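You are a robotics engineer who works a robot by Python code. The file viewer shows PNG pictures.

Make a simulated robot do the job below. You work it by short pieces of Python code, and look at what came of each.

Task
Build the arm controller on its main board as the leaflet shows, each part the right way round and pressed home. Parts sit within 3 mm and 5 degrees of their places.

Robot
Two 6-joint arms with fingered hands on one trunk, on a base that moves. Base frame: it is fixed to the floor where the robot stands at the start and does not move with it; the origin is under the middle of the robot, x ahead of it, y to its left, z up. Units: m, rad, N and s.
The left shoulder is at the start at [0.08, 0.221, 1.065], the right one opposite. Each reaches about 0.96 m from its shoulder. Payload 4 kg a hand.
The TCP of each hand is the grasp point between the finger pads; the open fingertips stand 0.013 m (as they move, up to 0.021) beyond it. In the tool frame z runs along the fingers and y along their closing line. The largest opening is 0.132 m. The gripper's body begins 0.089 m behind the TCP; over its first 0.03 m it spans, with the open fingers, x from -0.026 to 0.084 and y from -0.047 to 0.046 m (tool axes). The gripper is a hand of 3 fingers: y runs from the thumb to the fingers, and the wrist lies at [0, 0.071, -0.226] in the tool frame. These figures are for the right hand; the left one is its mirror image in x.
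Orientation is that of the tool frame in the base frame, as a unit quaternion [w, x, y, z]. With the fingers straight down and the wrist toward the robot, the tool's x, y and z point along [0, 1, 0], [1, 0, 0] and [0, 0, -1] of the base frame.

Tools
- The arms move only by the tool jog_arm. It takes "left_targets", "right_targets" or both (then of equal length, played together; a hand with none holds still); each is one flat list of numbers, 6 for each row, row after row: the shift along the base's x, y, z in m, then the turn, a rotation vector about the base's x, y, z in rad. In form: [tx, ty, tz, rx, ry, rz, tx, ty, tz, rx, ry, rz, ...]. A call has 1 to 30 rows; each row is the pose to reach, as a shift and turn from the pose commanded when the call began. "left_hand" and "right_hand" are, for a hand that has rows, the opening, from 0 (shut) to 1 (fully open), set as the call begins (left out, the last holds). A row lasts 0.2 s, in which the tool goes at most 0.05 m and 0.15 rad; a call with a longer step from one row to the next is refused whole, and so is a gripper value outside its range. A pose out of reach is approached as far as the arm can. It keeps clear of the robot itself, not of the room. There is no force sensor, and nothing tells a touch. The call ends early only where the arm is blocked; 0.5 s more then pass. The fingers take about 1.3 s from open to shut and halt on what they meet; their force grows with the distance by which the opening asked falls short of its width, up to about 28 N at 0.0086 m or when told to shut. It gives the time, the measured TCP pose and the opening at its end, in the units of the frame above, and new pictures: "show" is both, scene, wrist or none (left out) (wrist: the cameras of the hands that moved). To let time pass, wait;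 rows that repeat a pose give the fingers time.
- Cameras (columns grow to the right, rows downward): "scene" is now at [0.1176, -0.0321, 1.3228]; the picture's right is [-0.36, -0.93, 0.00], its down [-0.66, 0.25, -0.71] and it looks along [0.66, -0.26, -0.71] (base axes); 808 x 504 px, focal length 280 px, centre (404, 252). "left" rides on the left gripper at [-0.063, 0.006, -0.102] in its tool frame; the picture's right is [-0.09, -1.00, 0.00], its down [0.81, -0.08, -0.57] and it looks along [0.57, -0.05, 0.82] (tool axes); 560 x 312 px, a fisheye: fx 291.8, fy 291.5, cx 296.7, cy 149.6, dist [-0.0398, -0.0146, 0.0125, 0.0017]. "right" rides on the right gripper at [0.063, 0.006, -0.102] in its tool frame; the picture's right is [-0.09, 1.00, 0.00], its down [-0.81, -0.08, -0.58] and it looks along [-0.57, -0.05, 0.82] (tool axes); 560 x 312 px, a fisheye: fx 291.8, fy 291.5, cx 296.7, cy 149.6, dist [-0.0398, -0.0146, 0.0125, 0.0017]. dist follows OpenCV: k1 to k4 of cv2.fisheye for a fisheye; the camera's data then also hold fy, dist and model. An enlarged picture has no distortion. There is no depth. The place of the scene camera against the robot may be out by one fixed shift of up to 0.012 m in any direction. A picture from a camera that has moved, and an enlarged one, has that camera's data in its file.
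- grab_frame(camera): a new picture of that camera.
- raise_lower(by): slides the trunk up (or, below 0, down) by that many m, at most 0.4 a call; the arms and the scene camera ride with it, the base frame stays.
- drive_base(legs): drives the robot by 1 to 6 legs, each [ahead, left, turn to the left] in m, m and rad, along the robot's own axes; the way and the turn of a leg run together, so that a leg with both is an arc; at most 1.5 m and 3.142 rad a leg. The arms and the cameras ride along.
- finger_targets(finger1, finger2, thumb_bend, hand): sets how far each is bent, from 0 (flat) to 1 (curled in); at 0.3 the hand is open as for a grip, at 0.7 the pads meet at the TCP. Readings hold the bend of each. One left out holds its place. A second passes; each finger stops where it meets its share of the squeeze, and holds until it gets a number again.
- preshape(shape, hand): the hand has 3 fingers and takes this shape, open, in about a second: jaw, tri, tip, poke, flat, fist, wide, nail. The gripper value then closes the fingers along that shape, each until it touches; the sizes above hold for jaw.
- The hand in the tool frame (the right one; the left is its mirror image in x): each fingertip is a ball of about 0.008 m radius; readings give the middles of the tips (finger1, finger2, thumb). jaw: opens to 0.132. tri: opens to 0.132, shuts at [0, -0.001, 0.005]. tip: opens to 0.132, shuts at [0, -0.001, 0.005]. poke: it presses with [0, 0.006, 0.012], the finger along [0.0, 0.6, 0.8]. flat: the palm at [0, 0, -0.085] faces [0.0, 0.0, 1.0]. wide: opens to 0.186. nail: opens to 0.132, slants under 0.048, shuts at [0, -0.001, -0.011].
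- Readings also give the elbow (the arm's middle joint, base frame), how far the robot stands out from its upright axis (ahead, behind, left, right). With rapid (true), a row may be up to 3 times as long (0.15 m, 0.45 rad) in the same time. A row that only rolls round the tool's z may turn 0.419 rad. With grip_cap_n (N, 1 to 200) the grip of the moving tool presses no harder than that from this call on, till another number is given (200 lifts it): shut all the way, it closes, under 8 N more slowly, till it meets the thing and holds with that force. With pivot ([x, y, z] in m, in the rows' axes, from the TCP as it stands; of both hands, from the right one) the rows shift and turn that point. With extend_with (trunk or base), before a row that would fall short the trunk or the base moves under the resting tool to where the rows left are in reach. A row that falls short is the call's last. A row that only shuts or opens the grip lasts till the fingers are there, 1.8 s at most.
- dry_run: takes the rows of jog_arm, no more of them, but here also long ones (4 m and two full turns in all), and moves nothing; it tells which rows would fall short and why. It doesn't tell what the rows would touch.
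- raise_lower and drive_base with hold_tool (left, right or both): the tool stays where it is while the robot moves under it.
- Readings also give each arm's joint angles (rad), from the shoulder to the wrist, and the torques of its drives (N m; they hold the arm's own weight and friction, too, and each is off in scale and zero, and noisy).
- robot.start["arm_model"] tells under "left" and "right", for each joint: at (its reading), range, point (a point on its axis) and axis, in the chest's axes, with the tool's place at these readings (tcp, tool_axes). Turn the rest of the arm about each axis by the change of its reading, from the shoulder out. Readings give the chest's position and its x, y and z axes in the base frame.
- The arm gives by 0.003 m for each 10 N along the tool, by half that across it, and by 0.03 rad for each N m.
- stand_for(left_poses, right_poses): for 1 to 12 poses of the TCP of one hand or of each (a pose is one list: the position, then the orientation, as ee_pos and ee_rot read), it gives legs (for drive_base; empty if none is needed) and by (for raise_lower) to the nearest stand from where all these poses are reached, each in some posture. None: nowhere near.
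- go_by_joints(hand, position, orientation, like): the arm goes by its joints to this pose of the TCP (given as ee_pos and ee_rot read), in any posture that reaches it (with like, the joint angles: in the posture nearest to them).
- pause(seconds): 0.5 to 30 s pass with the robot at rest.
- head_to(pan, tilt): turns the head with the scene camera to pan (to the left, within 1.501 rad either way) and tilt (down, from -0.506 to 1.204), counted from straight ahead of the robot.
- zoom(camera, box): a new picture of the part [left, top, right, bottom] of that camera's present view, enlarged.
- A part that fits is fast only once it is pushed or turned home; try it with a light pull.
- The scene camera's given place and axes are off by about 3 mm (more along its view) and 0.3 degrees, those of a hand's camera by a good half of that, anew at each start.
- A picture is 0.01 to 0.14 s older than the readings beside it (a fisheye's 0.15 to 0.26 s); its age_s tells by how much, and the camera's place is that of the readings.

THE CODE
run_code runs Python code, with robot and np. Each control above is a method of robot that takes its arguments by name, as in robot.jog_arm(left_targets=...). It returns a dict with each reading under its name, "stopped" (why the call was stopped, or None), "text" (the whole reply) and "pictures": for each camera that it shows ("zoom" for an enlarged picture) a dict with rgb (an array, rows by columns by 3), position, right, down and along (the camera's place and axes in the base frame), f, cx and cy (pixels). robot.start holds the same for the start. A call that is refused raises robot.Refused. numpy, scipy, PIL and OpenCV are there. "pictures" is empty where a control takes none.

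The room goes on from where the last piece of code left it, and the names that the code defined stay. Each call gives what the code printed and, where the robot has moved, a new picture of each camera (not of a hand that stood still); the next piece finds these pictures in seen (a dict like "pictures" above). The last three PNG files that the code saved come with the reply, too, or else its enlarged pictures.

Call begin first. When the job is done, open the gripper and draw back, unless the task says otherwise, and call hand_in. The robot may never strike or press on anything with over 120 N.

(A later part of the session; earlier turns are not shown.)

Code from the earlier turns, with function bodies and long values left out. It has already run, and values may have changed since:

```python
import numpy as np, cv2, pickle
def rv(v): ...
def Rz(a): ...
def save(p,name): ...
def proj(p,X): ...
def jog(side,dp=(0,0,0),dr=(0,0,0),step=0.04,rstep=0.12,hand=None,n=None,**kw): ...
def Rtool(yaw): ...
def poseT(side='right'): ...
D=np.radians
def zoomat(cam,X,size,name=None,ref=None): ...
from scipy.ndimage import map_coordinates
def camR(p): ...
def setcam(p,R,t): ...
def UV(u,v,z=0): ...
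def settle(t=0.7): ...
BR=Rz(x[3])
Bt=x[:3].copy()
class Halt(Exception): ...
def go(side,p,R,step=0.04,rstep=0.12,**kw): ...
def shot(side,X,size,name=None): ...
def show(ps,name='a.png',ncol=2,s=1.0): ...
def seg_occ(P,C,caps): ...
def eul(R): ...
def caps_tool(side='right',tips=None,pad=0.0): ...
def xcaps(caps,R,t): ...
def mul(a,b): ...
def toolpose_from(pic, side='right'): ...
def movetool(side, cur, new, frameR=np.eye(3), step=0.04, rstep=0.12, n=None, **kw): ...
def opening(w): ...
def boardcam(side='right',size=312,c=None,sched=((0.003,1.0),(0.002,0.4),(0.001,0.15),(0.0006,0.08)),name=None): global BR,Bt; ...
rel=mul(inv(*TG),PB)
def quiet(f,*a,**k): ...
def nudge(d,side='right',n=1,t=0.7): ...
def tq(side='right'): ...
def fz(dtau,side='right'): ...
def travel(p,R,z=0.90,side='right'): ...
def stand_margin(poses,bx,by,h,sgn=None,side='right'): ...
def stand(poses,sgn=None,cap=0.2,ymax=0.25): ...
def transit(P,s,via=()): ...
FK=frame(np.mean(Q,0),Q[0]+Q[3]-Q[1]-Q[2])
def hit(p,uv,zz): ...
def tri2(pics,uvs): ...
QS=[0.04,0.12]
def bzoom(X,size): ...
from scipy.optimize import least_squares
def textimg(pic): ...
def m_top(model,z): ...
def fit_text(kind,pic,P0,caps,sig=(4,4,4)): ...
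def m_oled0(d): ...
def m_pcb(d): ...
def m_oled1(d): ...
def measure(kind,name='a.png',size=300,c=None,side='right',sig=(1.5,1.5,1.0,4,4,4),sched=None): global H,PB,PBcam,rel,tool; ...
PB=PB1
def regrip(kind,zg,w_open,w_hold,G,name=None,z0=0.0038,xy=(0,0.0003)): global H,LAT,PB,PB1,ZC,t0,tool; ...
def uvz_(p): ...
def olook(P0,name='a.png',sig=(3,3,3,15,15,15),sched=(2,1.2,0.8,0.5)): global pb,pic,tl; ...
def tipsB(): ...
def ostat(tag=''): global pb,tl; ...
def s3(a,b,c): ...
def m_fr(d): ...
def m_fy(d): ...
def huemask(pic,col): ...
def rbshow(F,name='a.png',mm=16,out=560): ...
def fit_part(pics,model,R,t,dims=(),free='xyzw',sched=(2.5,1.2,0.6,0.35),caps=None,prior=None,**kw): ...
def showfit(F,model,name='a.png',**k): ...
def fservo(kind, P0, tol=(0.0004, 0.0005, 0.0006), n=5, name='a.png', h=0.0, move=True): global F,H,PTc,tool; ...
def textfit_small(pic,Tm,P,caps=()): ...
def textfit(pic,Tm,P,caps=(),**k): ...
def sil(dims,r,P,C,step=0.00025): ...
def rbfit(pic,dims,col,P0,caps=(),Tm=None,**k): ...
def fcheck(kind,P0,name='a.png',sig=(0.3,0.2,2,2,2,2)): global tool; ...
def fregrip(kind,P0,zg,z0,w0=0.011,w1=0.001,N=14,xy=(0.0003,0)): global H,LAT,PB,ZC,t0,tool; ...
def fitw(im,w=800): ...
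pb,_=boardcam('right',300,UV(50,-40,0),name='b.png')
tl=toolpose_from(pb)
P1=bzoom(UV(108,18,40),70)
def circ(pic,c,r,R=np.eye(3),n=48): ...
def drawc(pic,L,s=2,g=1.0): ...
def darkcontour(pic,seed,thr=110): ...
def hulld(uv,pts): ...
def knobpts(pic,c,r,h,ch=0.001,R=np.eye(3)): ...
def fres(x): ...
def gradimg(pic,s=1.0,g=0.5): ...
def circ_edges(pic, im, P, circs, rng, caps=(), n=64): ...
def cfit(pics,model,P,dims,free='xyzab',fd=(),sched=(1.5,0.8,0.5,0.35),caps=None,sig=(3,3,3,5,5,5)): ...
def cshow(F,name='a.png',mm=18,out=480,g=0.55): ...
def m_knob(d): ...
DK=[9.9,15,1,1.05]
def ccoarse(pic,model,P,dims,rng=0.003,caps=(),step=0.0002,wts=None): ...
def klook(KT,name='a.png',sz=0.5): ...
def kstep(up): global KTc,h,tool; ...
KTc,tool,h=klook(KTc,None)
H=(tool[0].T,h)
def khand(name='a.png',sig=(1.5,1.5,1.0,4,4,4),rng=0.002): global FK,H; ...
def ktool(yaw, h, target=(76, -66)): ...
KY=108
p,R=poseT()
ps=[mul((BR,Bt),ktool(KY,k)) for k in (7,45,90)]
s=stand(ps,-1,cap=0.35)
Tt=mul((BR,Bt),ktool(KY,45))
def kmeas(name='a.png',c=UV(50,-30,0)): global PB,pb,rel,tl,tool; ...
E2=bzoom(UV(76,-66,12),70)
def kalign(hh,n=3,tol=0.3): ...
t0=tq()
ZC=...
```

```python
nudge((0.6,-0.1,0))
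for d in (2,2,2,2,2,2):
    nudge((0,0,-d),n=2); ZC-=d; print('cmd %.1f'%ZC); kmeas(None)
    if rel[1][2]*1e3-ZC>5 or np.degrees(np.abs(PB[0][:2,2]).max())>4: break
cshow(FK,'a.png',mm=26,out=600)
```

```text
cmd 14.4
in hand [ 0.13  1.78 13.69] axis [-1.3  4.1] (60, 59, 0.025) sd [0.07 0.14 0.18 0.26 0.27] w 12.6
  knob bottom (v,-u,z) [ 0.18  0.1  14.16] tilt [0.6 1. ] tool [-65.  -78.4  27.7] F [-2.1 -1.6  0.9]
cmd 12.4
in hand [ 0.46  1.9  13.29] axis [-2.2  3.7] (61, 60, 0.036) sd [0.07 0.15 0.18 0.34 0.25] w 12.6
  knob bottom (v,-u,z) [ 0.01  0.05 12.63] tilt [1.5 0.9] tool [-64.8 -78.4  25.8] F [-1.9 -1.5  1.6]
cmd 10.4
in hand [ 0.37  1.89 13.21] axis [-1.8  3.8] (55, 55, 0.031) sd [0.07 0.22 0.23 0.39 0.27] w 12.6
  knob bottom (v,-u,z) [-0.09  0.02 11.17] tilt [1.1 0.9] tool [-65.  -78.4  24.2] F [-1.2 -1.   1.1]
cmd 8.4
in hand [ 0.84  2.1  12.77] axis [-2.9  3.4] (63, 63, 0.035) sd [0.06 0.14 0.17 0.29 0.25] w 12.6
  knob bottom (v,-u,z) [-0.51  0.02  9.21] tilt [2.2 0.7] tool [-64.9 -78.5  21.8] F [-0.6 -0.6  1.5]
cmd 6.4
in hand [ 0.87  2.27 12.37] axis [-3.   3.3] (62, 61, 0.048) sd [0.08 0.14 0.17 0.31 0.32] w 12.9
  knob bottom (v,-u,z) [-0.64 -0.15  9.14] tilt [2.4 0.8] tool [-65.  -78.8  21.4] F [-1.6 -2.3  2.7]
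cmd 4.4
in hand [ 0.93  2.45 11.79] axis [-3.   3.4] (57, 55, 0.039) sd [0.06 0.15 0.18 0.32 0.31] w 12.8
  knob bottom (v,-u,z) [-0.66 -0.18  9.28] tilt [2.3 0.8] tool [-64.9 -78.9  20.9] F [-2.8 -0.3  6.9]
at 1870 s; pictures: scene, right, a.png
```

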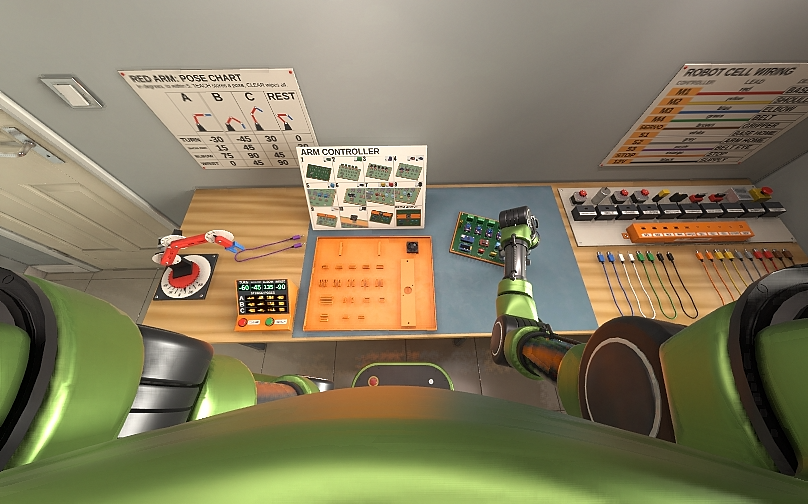

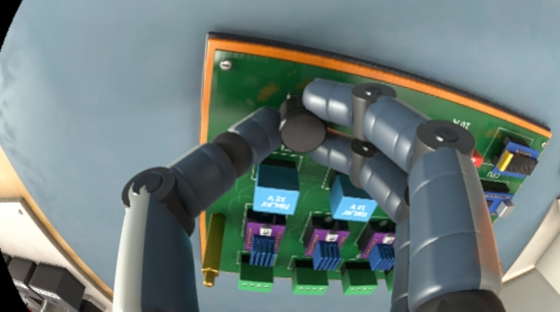

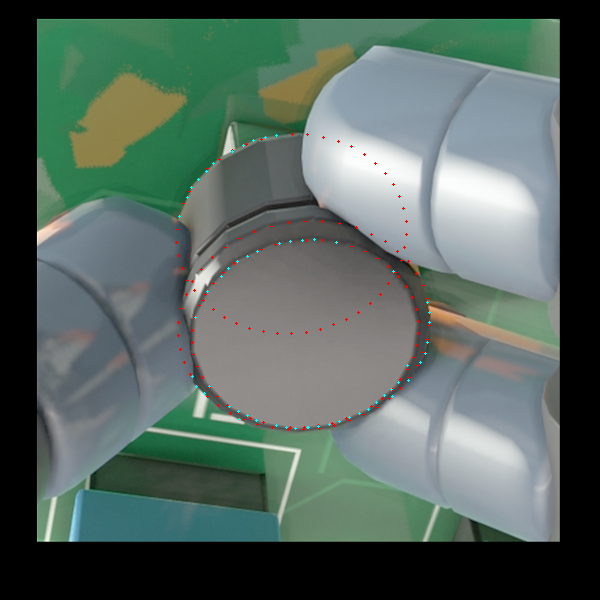

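```python
def kmeas2(name=None):
    kmeas(name)
    caps=xcaps(caps_tool(pad=0.0005),*tool); pic=setcam(FK['pics'][0],camR(pb),pb['position'])
    F=cfit([pic],m_knob,(np.eye(3),UV(76,-66,8.3)),DK,free='z',sched=(0.6,0.4,0.3),caps=[caps]); print('   on-axis z %.2f'%(F['t'][2]*1e3),F['stat'])
kmeas2()
for d in (2,2,2):
    nudge((0,0,-d),n=2); ZC-=d; print('cmd %.1f'%ZC); kmeas2()
    if np.degrees(np.abs(PB[0][:2,2]).max())>5: break
cshow(FK,'a.png',mm=26,out=600)
```

```text
in hand [ 0.97  2.47 11.75] axis [-3.   3.5] (52, 52, 0.031) sd [0.06 0.14 0.19 0.28 0.26] w 12.8
  knob bottom (v,-u,z) [-0.71 -0.17  9.32] tilt [2.3 0.9] tool [-64.9 -78.9  20.9] F [-2.8 -0.3  6.9]
   on-axis z 8.39 (27, 25, 0.033)
cmd 2.4
in hand [ 1.01  2.39 11.1 ] axis [-3.2  3.4] (58, 55, 0.038) sd [0.06 0.15 0.18 0.28 0.3 ] w 13.6
  knob bottom (v,-u,z) [-0.71 -0.17  9.25] tilt [2.5 0.8] tool [-64.9 -78.8  20.2] F [-1.3 -2.3  6.8]
   on-axis z 8.38 (31, 31, 0.042)
cmd 0.4
in hand [ 1.07  2.3  10.4 ] axis [-3.1  3.4] (59, 58, 0.05) sd [0.08 0.15 0.18 0.31 0.36] w 13.6
  knob bottom (v,-u,z) [-0.72 -0.21  9.41] tilt [2.3 0.9] tool [-64.9 -78.7  19.7] F [-1.5 -2.4  8.4]
   on-axis z 8.44 (29, 29, 0.032)
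cmd -1.6
in hand [ 1.15  2.39 10.12] axis [-3.2  2.9] (51, 49, 0.038) sd [0.07 0.15 0.2  0.29 0.35] w 13.7
  knob bottom (v,-u,z) [-0.78 -0.14  9.42] tilt [2.6 0.5] tool [-64.9 -78.7  19.4] F [-3.1 -1.5 12.3]
   on-axis z 8.47 (36, 35, 0.05)
at 1874 s; pictures: scene, a.png
```

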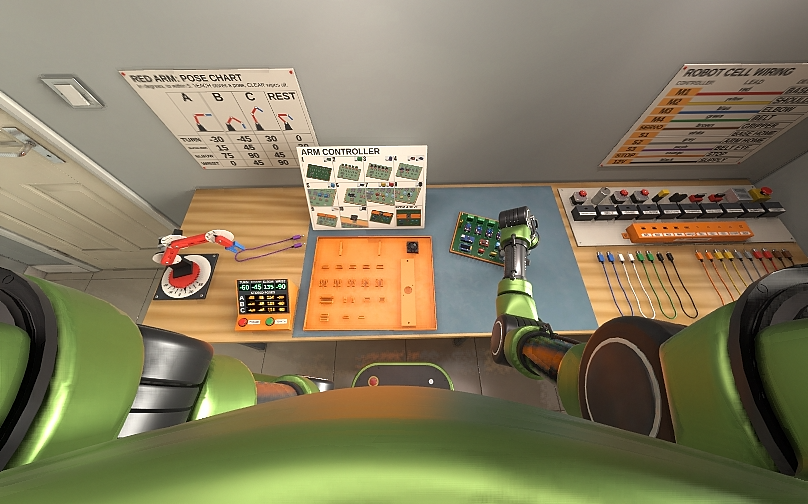

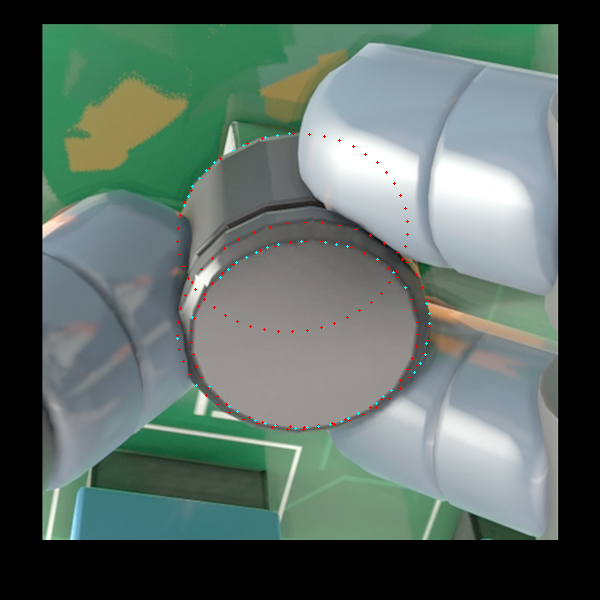

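```python
for d in (6,3,2,1.5):
    nudge((0,0,d),n=2); ZC+=d; print('cmd %.1f'%ZC); kmeas2()
    if rel[1][2]>0.0102: break
cshow(FK,'a.png',mm=26,out=600)
```

```text
cmd 4.4
in hand [ 1.19  2.31 10.81] axis [-3.2  3. ] (57, 56, 0.034) sd [0.07 0.15 0.17 0.28 0.31] w 13.4
  knob bottom (v,-u,z) [-0.89 -0.19  9.61] tilt [2.6 0.5] tool [-65.  -78.7  20.3] F [-2.  -1.5  5.7]
   on-axis z 8.88 (34, 30, 0.048)
cmd 7.4
in hand [ 1.05  1.95 11.75] axis [-2.6  3.5] (53, 53, 0.033) sd [0.06 0.15 0.19 0.25 0.26] w 12.5
  knob bottom (v,-u,z) [-0.87 -0.21  9.8 ] tilt [1.9 0.8] tool [-65.2 -78.4  21.4] F [-1.2 -0.8  1.8]
   on-axis z 8.41 (32, 28, 0.065)
cmd 9.4
in hand [ 0.85  2.11 12.45] axis [-2.7  3.7] (59, 59, 0.03) sd [0.06 0.14 0.18 0.28 0.26] w 12.0
  knob bottom (v,-u,z) [-0.72 -0.24  9.5 ] tilt [2.1 1. ] tool [-65.1 -78.7  21.8] F [ 0.8 -1.  -2.8]
   on-axis z 8.36 (29, 28, 0.039)
cmd 10.9
in hand [ 0.79  2.   12.95] axis [-2.6  3.6] (53, 53, 0.036) sd [0.07 0.15 0.18 0.35 0.34] w 11.9
  knob bottom (v,-u,z) [-0.65 -0.26  9.39] tilt [2.  0.9] tool [-65.2 -78.7  22.2] F [ 0.8  0.2 -4.3]
   on-axis z 8.35 (33, 31, 0.043)
at 1880 s; pictures: scene, left, a.png
```

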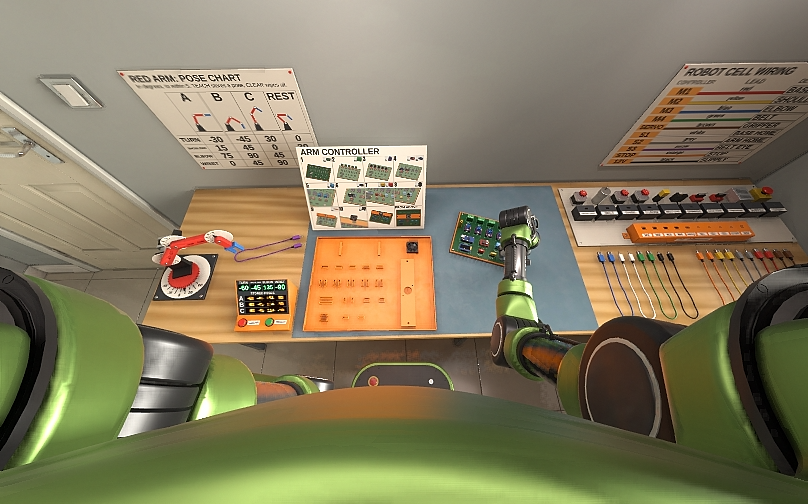

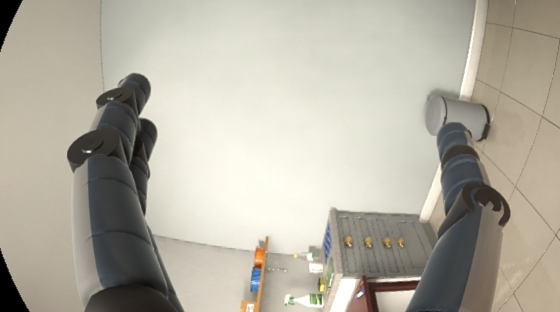

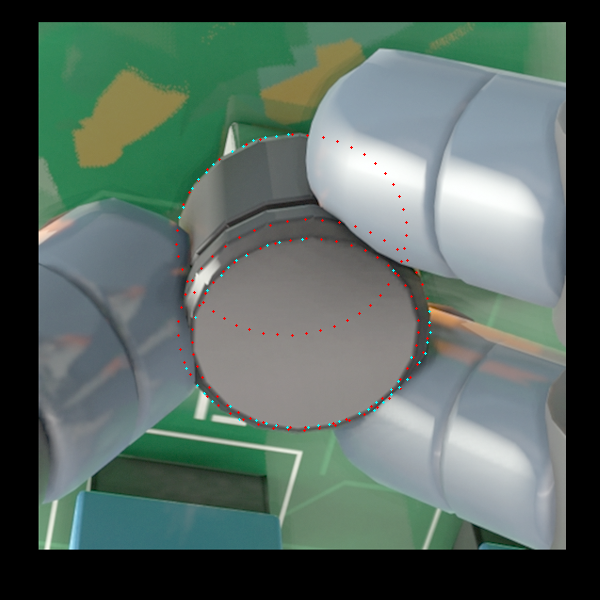

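```python
nudge((0,0,-8),n=3); nudge((0,0,4),n=2)
jog('right',hand=opening(0.024),grip_cap_n=200); settle(0.6); nudge((0,0,35),n=4)
jog('right',hand=opening(0.06)); settle()
pb,_=boardcam('right',300,UV(50,-30,0)); tl=toolpose_from(pb); K1=bzoom(UV(76,-66,15),90)
P=ccoarse(K1,m_knob,(np.eye(3),UV(76,-66,8.3)),DK,0.001)
F=cfit([K1],m_knob,P,DK,free='xyzab',sched=(0.6,0.4,0.3)); print(uvz_(F['t']),np.degrees(F['R'][:2,2]),F['stat']); cshow(F,'a.png',out=600)
PR=bzoom(UV(109,18,42),70); PL=bzoom(UV(-109,18,42),50); POST=[(PR,PL)]
show([PR,PL],'b.png')
```

```text
board: n 520 inl 484 res 0.024 shift mm [-0.   0.8  0.4] rot [-0.01 -0.02 -0.12]
(np.float64(76.1), np.float64(-66.5), np.float64(9.4)) [ 1.8083 -0.1801] (77, 75, 0.047)
at 1889 s; pictures: scene, right, a.png, b.png
```

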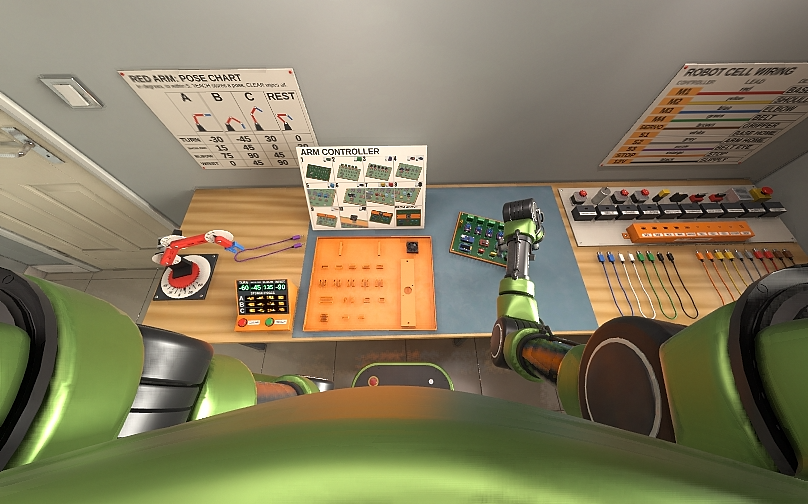

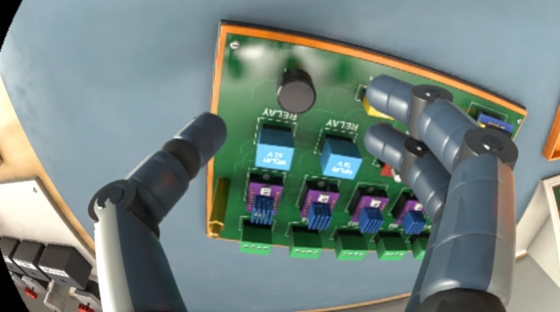

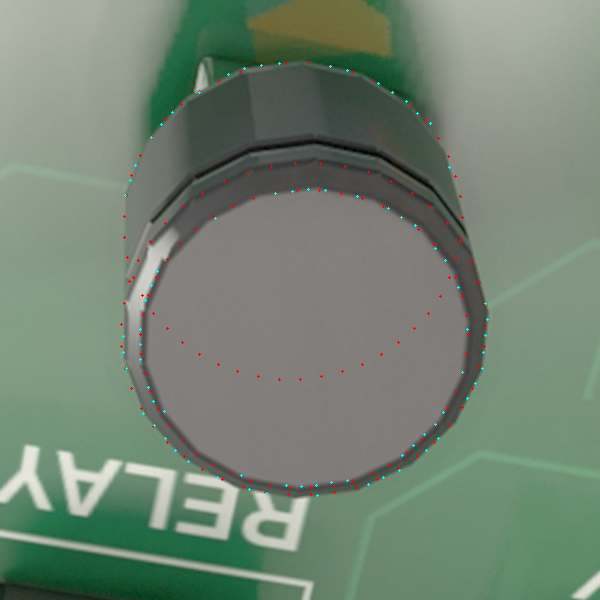

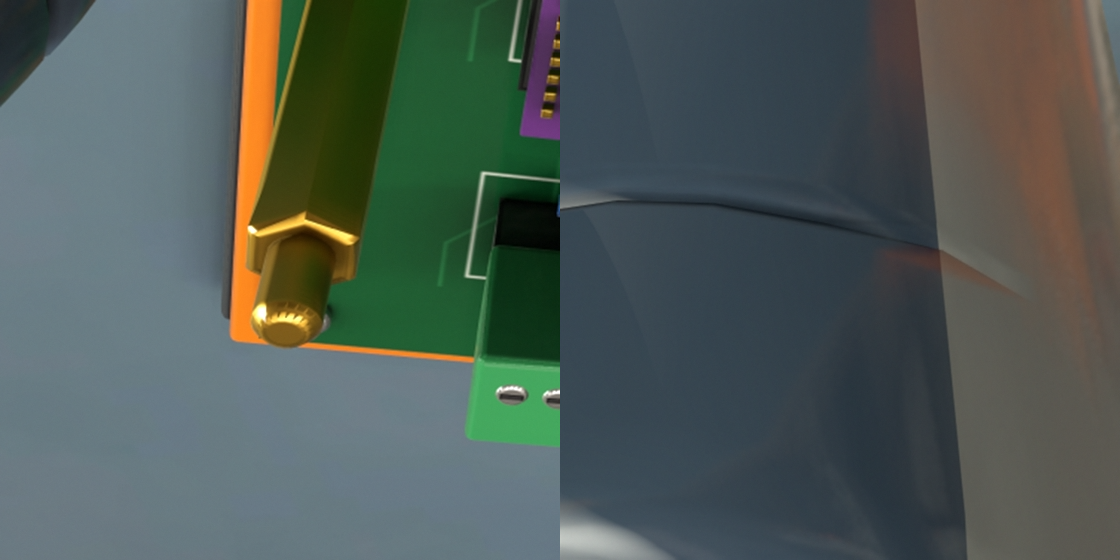

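```python
INST_K=(F['R'],F['t'])
jog('right',hand=opening(0.10))
PV=[]
def bview(u,v,z,yaw,c=None):
    global pb,tl
    travel(BR@UV(u,v,z)+Bt,BR@Rtool(D(yaw)),z=0.885); settle()
    pb,_=boardcam('right',312,UV(u*0.5,0,0) if c is None else c); tl=toolpose_from(pb)
for u,v,z,yw,tg in [(100,25,85,110,109),(100,18,85,170,109),(-100,18,85,170,-109),(-100,25,85,120,-109)]:
    try:
        bview(u,v,z,yw); PV.append(bzoom(UV(tg,18,44),50))
    except Halt as e: print(u,yw,e)
show(PV,'a.png',ncol=2)
```

```text
board: n 556 inl 528 res 0.018 shift mm [-0.2  0.6 -0.9] rot [ 0.01  0.05 -0.11]
100 170 not reachable 0.013 [ 0.7962 -0.4591  0.885 ]
board: n 179 inl 173 res 0.013 shift mm [-0.4 -0.9 -0.5] rot [ 0.01 -0.06  0.05]
board: n 365 inl 356 res 0.015 shift mm [-0.2 -0.1 -0.5] rot [-0.01  0.07 -0.04]
at 1901 s; pictures: scene, right, a.png
```

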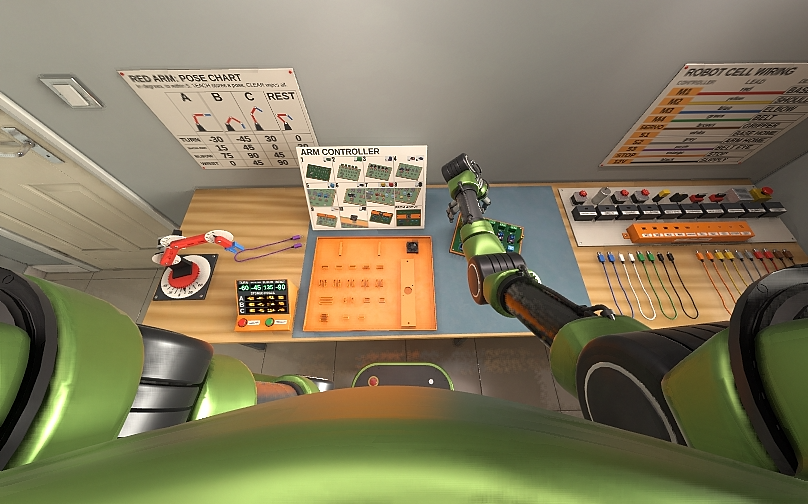

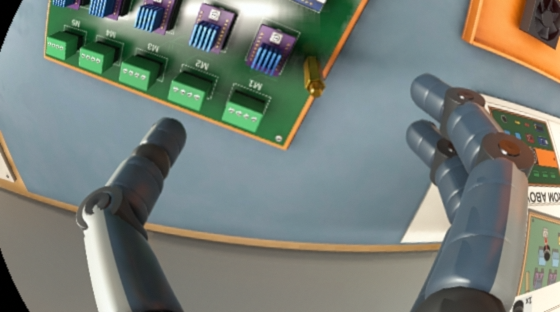

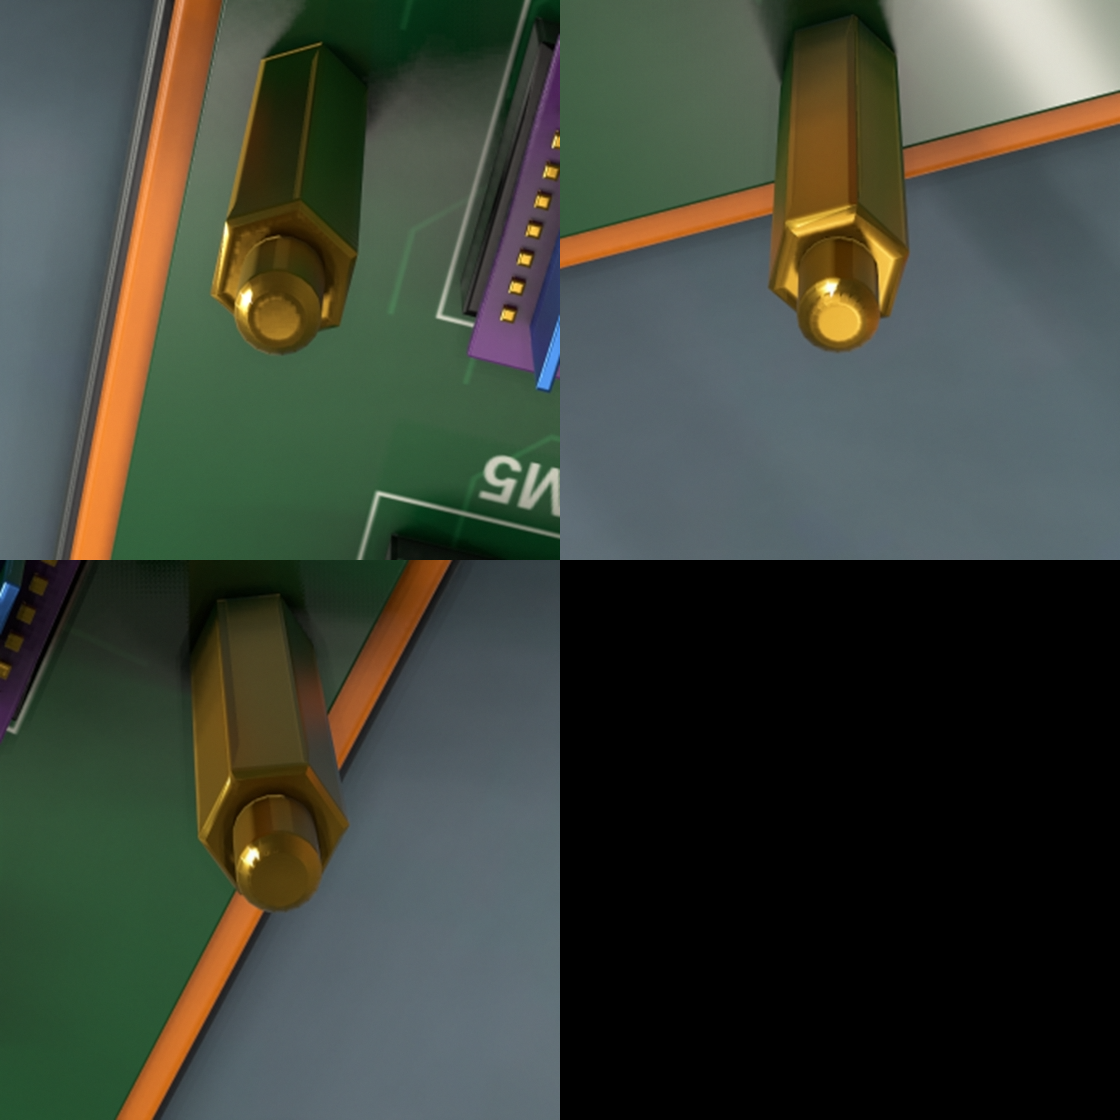

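```python
XR,e=tri2([P1,PR,PV[0]],[np.array(q,float) for q in [(257,329),(287,329),(277,321)]]); print(uvz_(XR),e)
XL,e=tri2([PV[1],PV[2]],[np.array(q,float) for q in [(838-560,321),(278,880-560)]]); print(uvz_(XL),e)
def m_pin(d): return [(d[0]*1e-3,(d[1]-d[2])*1e-3,'far'),(d[0]*1e-3,d[3]*1e-3,'near')]
for pics,X in (([P1,PR,PV[0]],XR),(PV[1:],XL)):
    F=cfit(pics,m_pin,(np.eye(3),X*[1,1,0]),[2.9,X[2]*1e3,1.2,42],free='xy',fd=(0,2,3),sched=(0.8,0.5,0.3)); print(uvz_(F['t']),F['dims'].round(2),F['stat'])
    F['circs']=F['circs']+[(0.0017,X[2],'all')]
    cshow(F,'a.png' if X is XR else 'b.png',mm=10,out=420)
```

```text
(np.float64(109.0), np.float64(18.6), np.float64(49.0)) [array([-0.3,  0.6]), array([-0.6, -0.7]), array([0.2, 0.1])]
(np.float64(-108.9), np.float64(18.1), np.float64(50.2)) [array([ 0.3, -0.5]), array([0.2, 0.5])]
(np.float64(109.0), np.float64(18.4), np.float64(0.0)) [ 3.02 49.05  1.28 41.84] (69, 67, 0.035)
(np.float64(-109.0), np.float64(18.0), np.float64(0.0)) [ 3.01 50.18  1.48 42.13] (67, 64, 0.046)
at 1901 s; pictures: a.png, b.png
```

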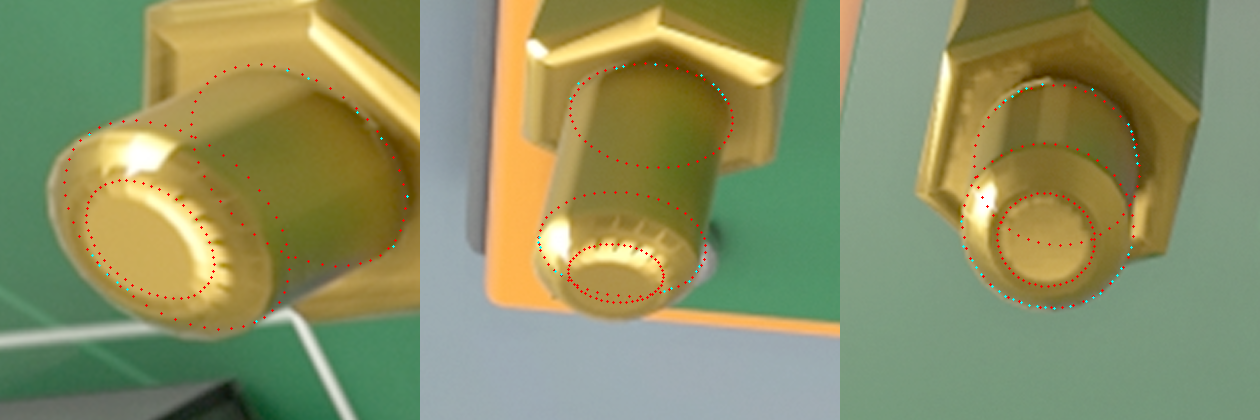

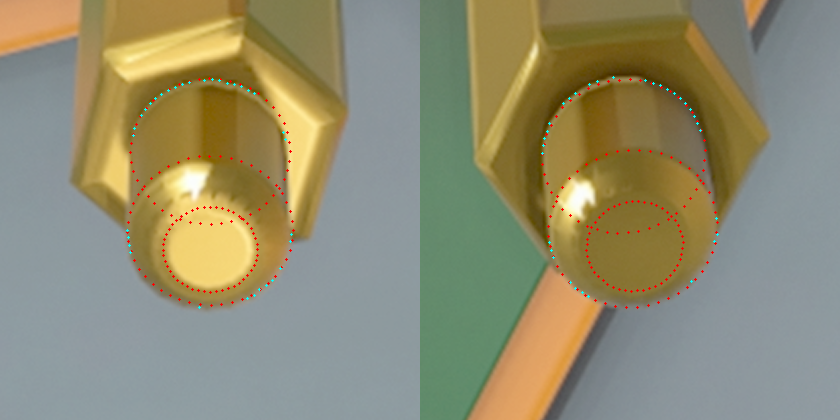

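```python
B0=np.array([0.612,-0.060,0.785])
p,R=poseT(); go('right',[p[0],p[1],0.905],R,step=0.02)
for yw in (90,100,270,260):
    Rb=Rtool(D(yw)); ps=[(Rb,B0+[0,0,h]) for h in (0.012,0.06,0.115)]
    print(yw,stand(ps,-1,cap=0.35),stand(ps,1,cap=0.35))
for yw in (180,0):
    Rb=BR@Rtool(D(yw)); ps=[(Rb,BR@UV(0,18,h)+Bt) for h in (48,80,110)]
    print('place',yw,stand(ps,-1,cap=0.35))
zs=zoomat('scene',B0,150); save(zs,'a.png')
```

```text
90 [0.35 0.14 0.2  1.52] [ 0.1178  0.2    -0.04    1.58  ]
100 [0.3604 0.2    0.12   1.55  ] [ 0.0738  0.2    -0.12    1.55  ]
270 None [ 0.4896  0.2    -0.04    1.46  ]
260 None [ 0.5895  0.2    -0.04    1.46  ]
place 180 [ 0.3742  0.2    -0.2     1.46  ]
place 0 None
at 1902 s; pictures: scene, right, a.png
```

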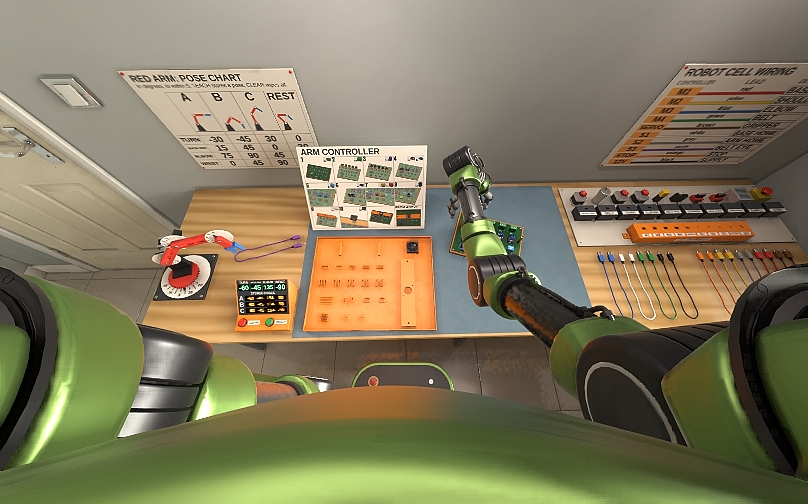

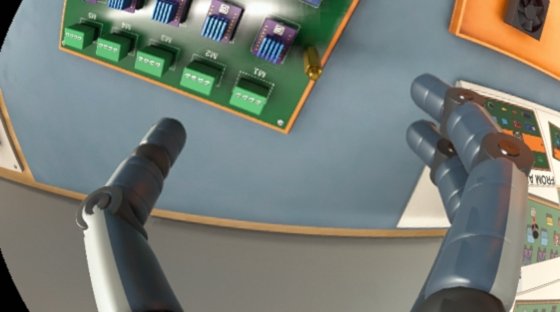

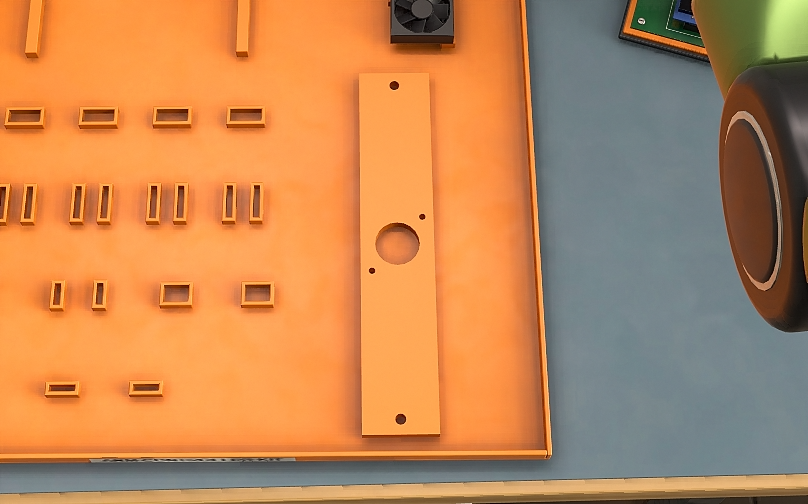

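```python
Rb=Rtool(D(90)); ps=[(Rb,B0+[0,0,h]) for h in (0.012,0.06,0.115)]
for s_ in [(0.2,0.12,1.55),(0.2,0.16,1.52),(0.2,0.2,1.49),(0.14,0.2,1.52),(0.2,0.16,1.55)]: print(s_,stand_margin(ps,*s_))
QS[:]=[0.04,0.12]
s=stand(ps,-1,cap=0.3); print(s)
transit(ps[-1],s[1:]); 
go('right',B0+[0,0,0.07],Rb,step=0.02); settle()
BV=[shot('right',B0+[0,0,0.006],150)]
for y,z_,o in [(90,0.87,0.05),(175,0.86,0.05)]:
    R=Rtool(D(y)); p=B0+o*R[:,0]; p[2]=z_
    try: go('right',p,R); settle(); BV.append(shot('right',B0+[0,0,0.006],150))
    except Halt as e: print(e)
show(BV,'a.png',ncol=3,s=0.8)
```

```text
(0.2, 0.12, 1.55) 0.25599576615230757
(0.2, 0.16, 1.52) 0.2577235916887466
(0.2, 0.2, 1.49) 0.26634594662558797
(0.14, 0.2, 1.52) 0.3500288499820545
(0.2, 0.16, 1.55) 0.32525170984002405
[0.3208 0.2    0.12   1.58  ]
path arm 0 0.017
not reachable -0.018 [ 0.6076 -0.1098  0.86  ]
at 1912 s; pictures: scene, right, left, a.png
```

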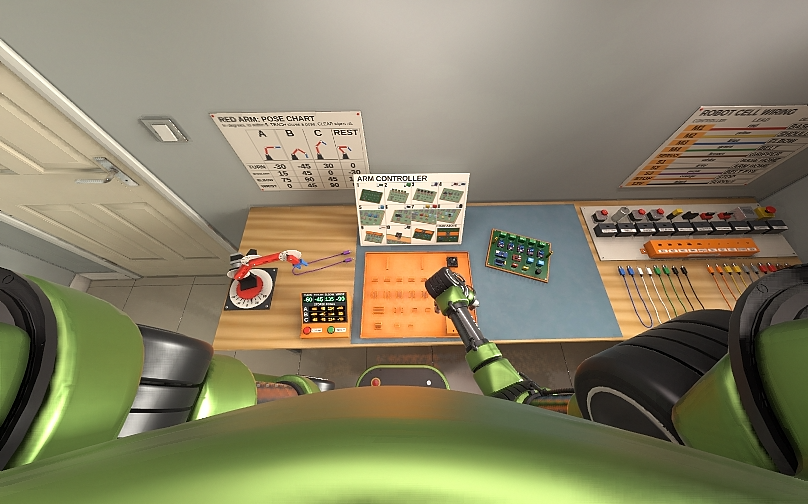

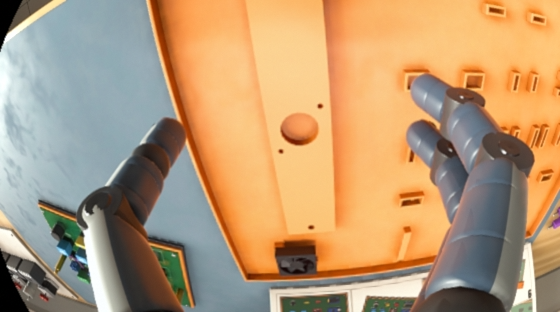

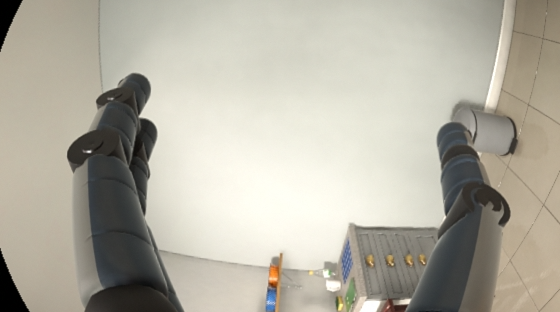

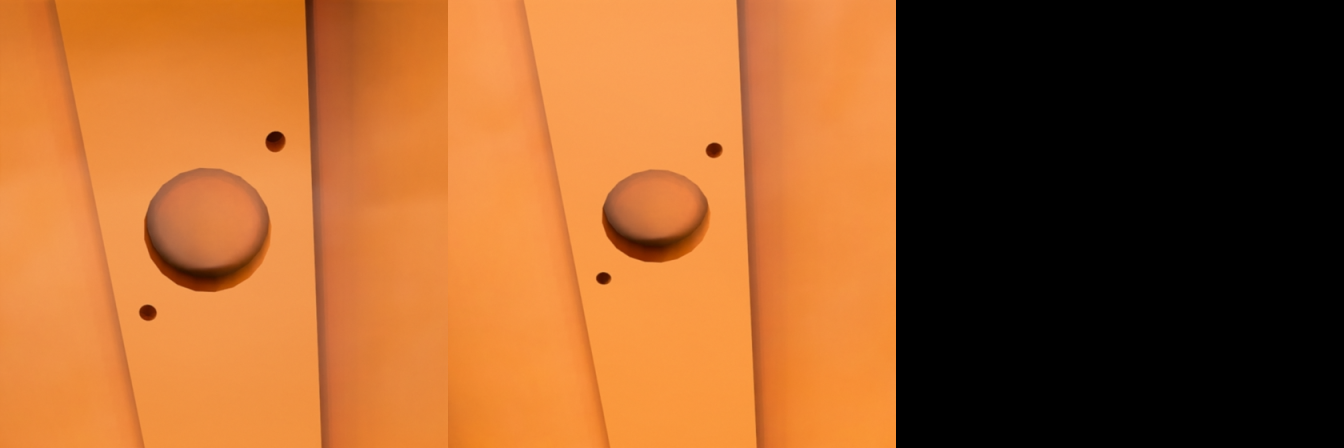

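```python
for nm,a,b in [('h1',(275,141),(714,150)),('h2',(147.5,312.5),(603.5,278))]:
    print(nm,tri2(BV,s3(a,b,None)[:2]))
v=BV[0]
for z in (0.791,0.792,0.793):
    print(z,[hit(v,np.array(q)/0.8,z).round(4)[:2] for q in [(275,141),(147.5,312.5),(72,80),(135,400),(307,80),(319,400),(144,230),(270,230),(205,168),(208,292)]])
print('floor edge of big hole',hit(v,np.array((208,278))/0.8,0.785))
z1=shot('right',B0+[0.109,0,0.006],60); z2=shot('right',B0+[0,0,0.006],70)
show([z1,z2],'a.png')
```

```text
h1 (array([ 0.5893, -0.0472,  0.7946]), [array([-3. ,  0.2]), array([ 2.5, -0.1])])
h2 (array([ 0.6249, -0.0784,  0.7931]), [array([-2.7,  0.5]), array([ 2.3, -0.5])])
0.791 [array([ 0.5902, -0.0466]), array([ 0.6258, -0.0782]), array([ 0.5749, -0.0856]), array([ 0.6494, -0.0849]), array([ 0.5793, -0.0397]), array([ 0.6537, -0.0388]), array([ 0.6061, -0.0761]), array([ 0.6087, -0.0486]), array([ 0.5942, -0.0614]), array([ 0.622 , -0.0636])]
0.792 [array([ 0.5899, -0.0466]), array([ 0.6253, -0.0781]), array([ 0.5748, -0.0854]), array([ 0.6487, -0.0847]), array([ 0.5791, -0.0398]), array([ 0.653 , -0.0389]), array([ 0.6058, -0.0759]), array([ 0.6084, -0.0487]), array([ 0.5939, -0.0614]), array([ 0.6215, -0.0636])]
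0.793 [array([ 0.5897, -0.0467]), array([ 0.6248, -0.0779]), array([ 0.5746, -0.0852]), array([ 0.6481, -0.0845]), array([ 0.5789, -0.0399]), array([ 0.6524, -0.039 ]), array([ 0.6054, -0.0758]), array([ 0.608 , -0.0487]), array([ 0.5937, -0.0613]), array([ 0.6211, -0.0635])]
floor edge of big hole [ 0.6211 -0.0636  0.785 ]
at 1912 s; pictures: a.png
```

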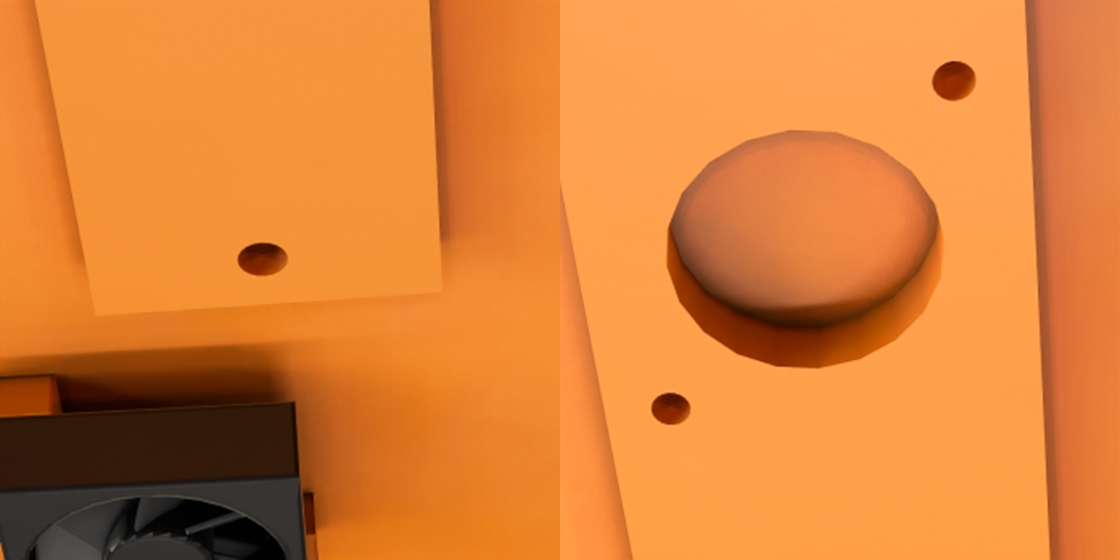

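```python
def pl_circle(cx,cy,r,z,n):
    a=np.linspace(0,2*np.pi,n,endpoint=False); return np.stack([cx+r*np.cos(a),cy+r*np.sin(a),0*a+z],1),np.stack([-np.sin(a),np.cos(a),0*a],1)
def pl_line(a,b,n):
    a=np.array(a,float); b=np.array(b,float); t=(np.arange(n)+0.5)/n; return a+(b-a)*t[:,None],np.tile((b-a)/np.linalg.norm(b-a),(n,1))
def pl_join(L): return np.vstack([l[0] for l in L])*1e-3,np.vstack([l[1] for l in L])
def m_bridge(d):
    W,Ln,rb,hu,hv,rs,re=d; z=8
    return pl_join([pl_circle(0,0,rb,z,60),pl_circle(-hv,-hu,rs,z,16),pl_circle(hv,hu,rs,z,16),pl_circle(0,109,re,z,20),pl_circle(0,-109,re,z,20),
      pl_line((W/2,-Ln/2,z),(W/2,Ln/2,z),80),pl_line((-W/2,-Ln/2,z),(-W/2,Ln/2,z),80),pl_line((-W/2,Ln/2,z),(W/2,Ln/2,z),14),pl_line((-W/2,-Ln/2,z),(W/2,-Ln/2,z),14)])
def p_edges(pic,im,P,Q,Tn,rng,caps=(),gmin=0.8):
    W=Q@P[0].T+P[1]; dep=(W-pic['position'])@pic['along']; uv=proj(pic,W); Hh,Ww=im.shape[:2]
    k=(dep>0.02)&(uv[:,0]>8)&(uv[:,0]<Ww-8)&(uv[:,1]>8)&(uv[:,1]<Hh-8)
    if len(caps): k&=~seg_occ(W,pic['position'],caps)
    tg=proj(pic,(Q+1e-4*Tn)@P[0].T+P[1])-uv; tg/=np.linalg.norm(tg,axis=1)[:,None]; nr=np.stack([tg[:,1],-tg[:,0]],1); out=[]
    for i in np.where(k)[0]:
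        ppm=pic['f']/dep[i]*1e-3; m=max(4,int(rng*ppm*2)); s_=np.arange(-m,m+1)*0.5; pr=0
        for w_ in (-1.5,0,1.5):
            q=uv[i]+s_[:,None]*nr[i]+w_*tg[i]; pr=pr+np.stack([map_coordinates(im[...,c_],[q[:,1],q[:,0]],order=1,mode='nearest') for c_ in range(3)],1)/3
        g=np.linalg.norm(np.gradient(pr,axis=0),axis=1)*2; j=(np.sqrt(g)*(1-0.35*(s_/s_[-1])**2)).argmax()
        if 0<j<len(g)-1 and g[j]>gmin and g[j]>=max(g[j-1],g[j+1]):
            d=0.5*(g[j-1]-g[j+1])/(g[j-1]-2*g[j]+g[j+1]-1e-9); out.append((i,*nr[i],*(uv[i]+(s_[j]+0.5*d)*nr[i]),ppm))
    return np.array(out).reshape(-1,6)
def pfit(pics,model,P,dims,free='xyzabw',fd=(),sched=(1.5,0.8,0.5,0.35),caps=None,sig=(3,3,3,5,5,5)):
    ims=[gradimg(p,0.9,0.7) for p in pics]; dims=np.array(dims,float); P0=P; idx=['xyzabw'.index(c) for c in free]; fd=list(fd); x=np.zeros(len(idx)+len(fd))
    def unpack(x):
        y=np.zeros(6); y[idx]=x[:len(idx)]; d=dims.copy(); d[fd]+=x[len(idx):]
        return (P0[0]@rv(np.radians(y[3:])),P0[1]+P0[0]@y[:3]*1e-3),d,y
    for rng in sched:
        Pc,d,_=unpack(x); E=[p_edges(p,im,Pc,*model(d),rng,caps[i] if caps else ()) for i,(p,im) in enumerate(zip(pics,ims))]
        def f(x):
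            Pc,d,y=unpack(x); W=model(d)[0]@Pc[0].T+Pc[1]
            return np.r_[np.concatenate([((proj(p,W[e[:,0].astype(int)])-e[:,3:5])*e[:,1:3]).sum(1)/e[:,5] for p,e in zip(pics,E) if len(e)]),0.1*y/np.array(sig),0.02*x[len(idx):]]
        r=least_squares(f,x,loss='cauchy',f_scale=max(0.08,rng*0.2)); x=r.x
    Pc,d,y=unpack(x); res=r.fun[:-6-len(fd)]; cov=np.linalg.pinv(r.jac.T@r.jac)*0.1**2
    return dict(R=Pc[0],t=Pc[1],dims=d,E=E,pics=pics,stat=(len(res),int((np.abs(res)<0.15).sum()),round(float(np.median(np.abs(res))),3)),sd=np.sqrt(np.diag(cov)),Q=model(d)[0])
def pshow(F,name='a.png',s=1.0,g=0.8):
    ims=[]
    for p,e in zip(F['pics'],F['E']):
        im=cv2.resize((255*(p['rgb']/255.)**g).astype(np.uint8),None,fx=s,fy=s,interpolation=cv2.INTER_CUBIC); W=F['Q']@F['R'].T+F['t']; W=W[(W-p['position'])@p['along']>0.02]
        for q in proj(p,W):
            if np.abs(q).max()<2000: cv2.circle(im,tuple(np.round((q+0.5)*s-0.5).astype(int).tolist()),1,(0,0,255),-1)
        for q in e[:,3:5]: cv2.circle(im,tuple(np.round((q+0.5)*s-0.5).astype(int).tolist()),1,(0,255,255),-1)
        ims.append(im)
    show(ims,name,ncol=min(3,len(ims)))
DB=[46,236,13.8,17.5,16,2.2,3.2]
PBr=(Rz(D(-89.4)),np.array([0.6073,-0.0623,0.785]))
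F=pfit([BV[0]],m_bridge,PBr,DB,free='xyzw',fd=(2,3,4,5),sched=(1.2,0.8,0.5,0.3)); print(F['t'],eul(F['R']),F['dims'].round(2),F['stat'])
F=pfit([BV[1],z1,z2],m_bridge,PBr,DB,free='xyzw',fd=(2,3,4,5),sched=(2,1.2,0.8,0.5,0.3)); print(F['t'],eul(F['R']),F['dims'].round(2),F['stat'])
F=pfit([BV[1],z1,z2],m_bridge,(F['R'],F['t']),F['dims'],free='xyzabw',fd=(0,1,2,3,4,5,6),sched=(2,1.2,0.8,0.5,0.3)); print(F['t'],eul(F['R']),F['dims'].round(2),F['stat'],F['sd'].round(2))
pshow(F)
```

```text
[ 0.6078 -0.0623  0.7836] [-89.2899   0.       0.    ] [ 46.   236.    13.83  17.48  15.99   1.99   3.2 ] (143, 143, 0.012)
[ 0.6086 -0.0634  0.7832] [-89.3976   0.       0.    ] [ 46.   236.    13.83  17.49  16.01   2.01   3.2 ] (310, 310, 0.018)
[ 0.6085 -0.0634  0.7833] [-89.4001  -0.1023  -0.0513] [ 46.01 235.95  13.83  17.48  16.     2.     3.21] (325, 325, 0.011) [0.02 0.2  0.31 0.08 0.13 0.01 0.07 0.14 0.02 0.04 0.04 0.02 0.03]
at 1912 s; pictures: a.png
```

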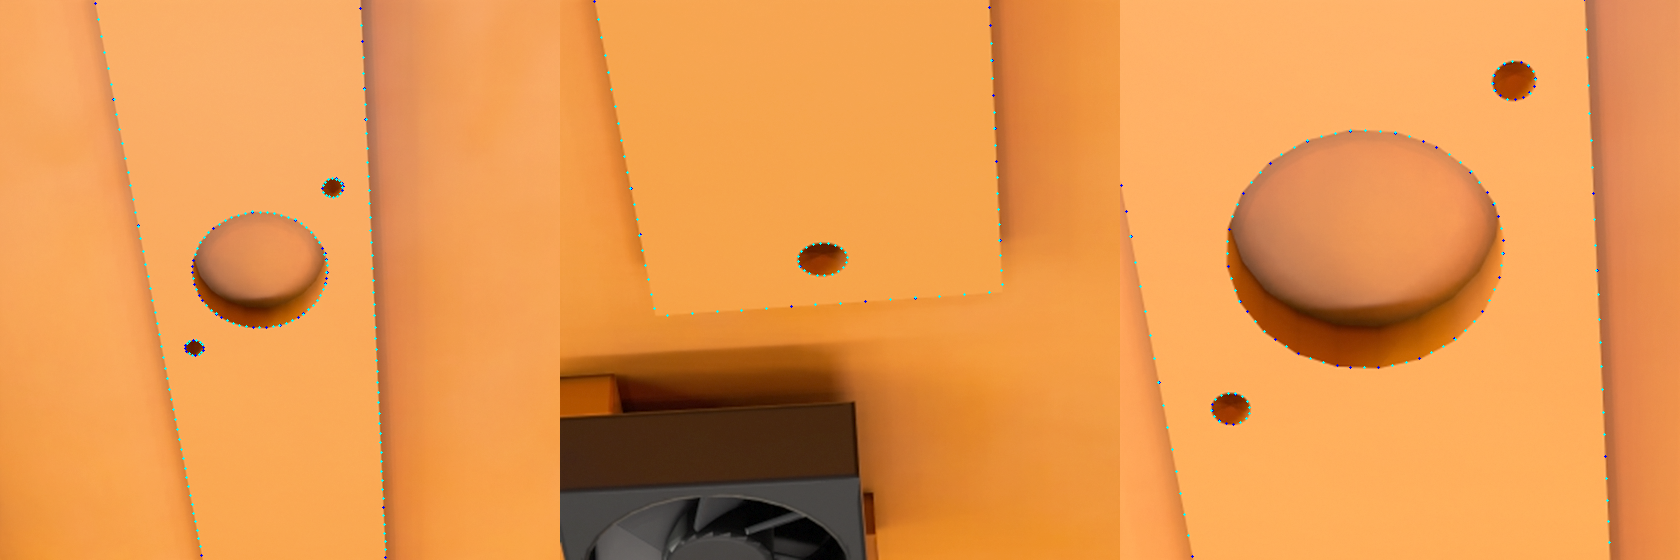

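```python
DB=[46,236,13.83,17.5,16,2.0,3.21]
PBr=(F['R'],F['t'])
for th in (6,7,8,9):
    z=PBr[1][2]+0.008-th*1e-3; print(th,np.linalg.norm((hit(z2,(244,327),z)-PBr[1])[:2])*1e3,np.linalg.norm((hit(BV[0],np.array((208,278))/0.8,z)-np.array([0.6078,-0.0623,0]))[:2])*1e3)
FA0=np.array([0.772,-0.079,0.795])
FV=[]
for y,z_,o in [(90,0.865,0.0),(90,0.87,0.07),(140,0.87,0.04)]:
    R=Rtool(D(y)); p=FA0+o*R[:,0]; p[2]=z_
    try: go('right',p,R); settle(); FV.append(shot('right',FA0,130))
    except Halt as e: print(e)
show(FV,'a.png',ncol=3,s=1.0)
```

```text
6 12.759043973468925 13.251790264106681
7 13.411530992395015 13.678801616874049
8 14.06402109518286 14.105828116720897
9 14.716513871642285 14.53286842842478
at 1919 s; pictures: scene, right, a.png
```

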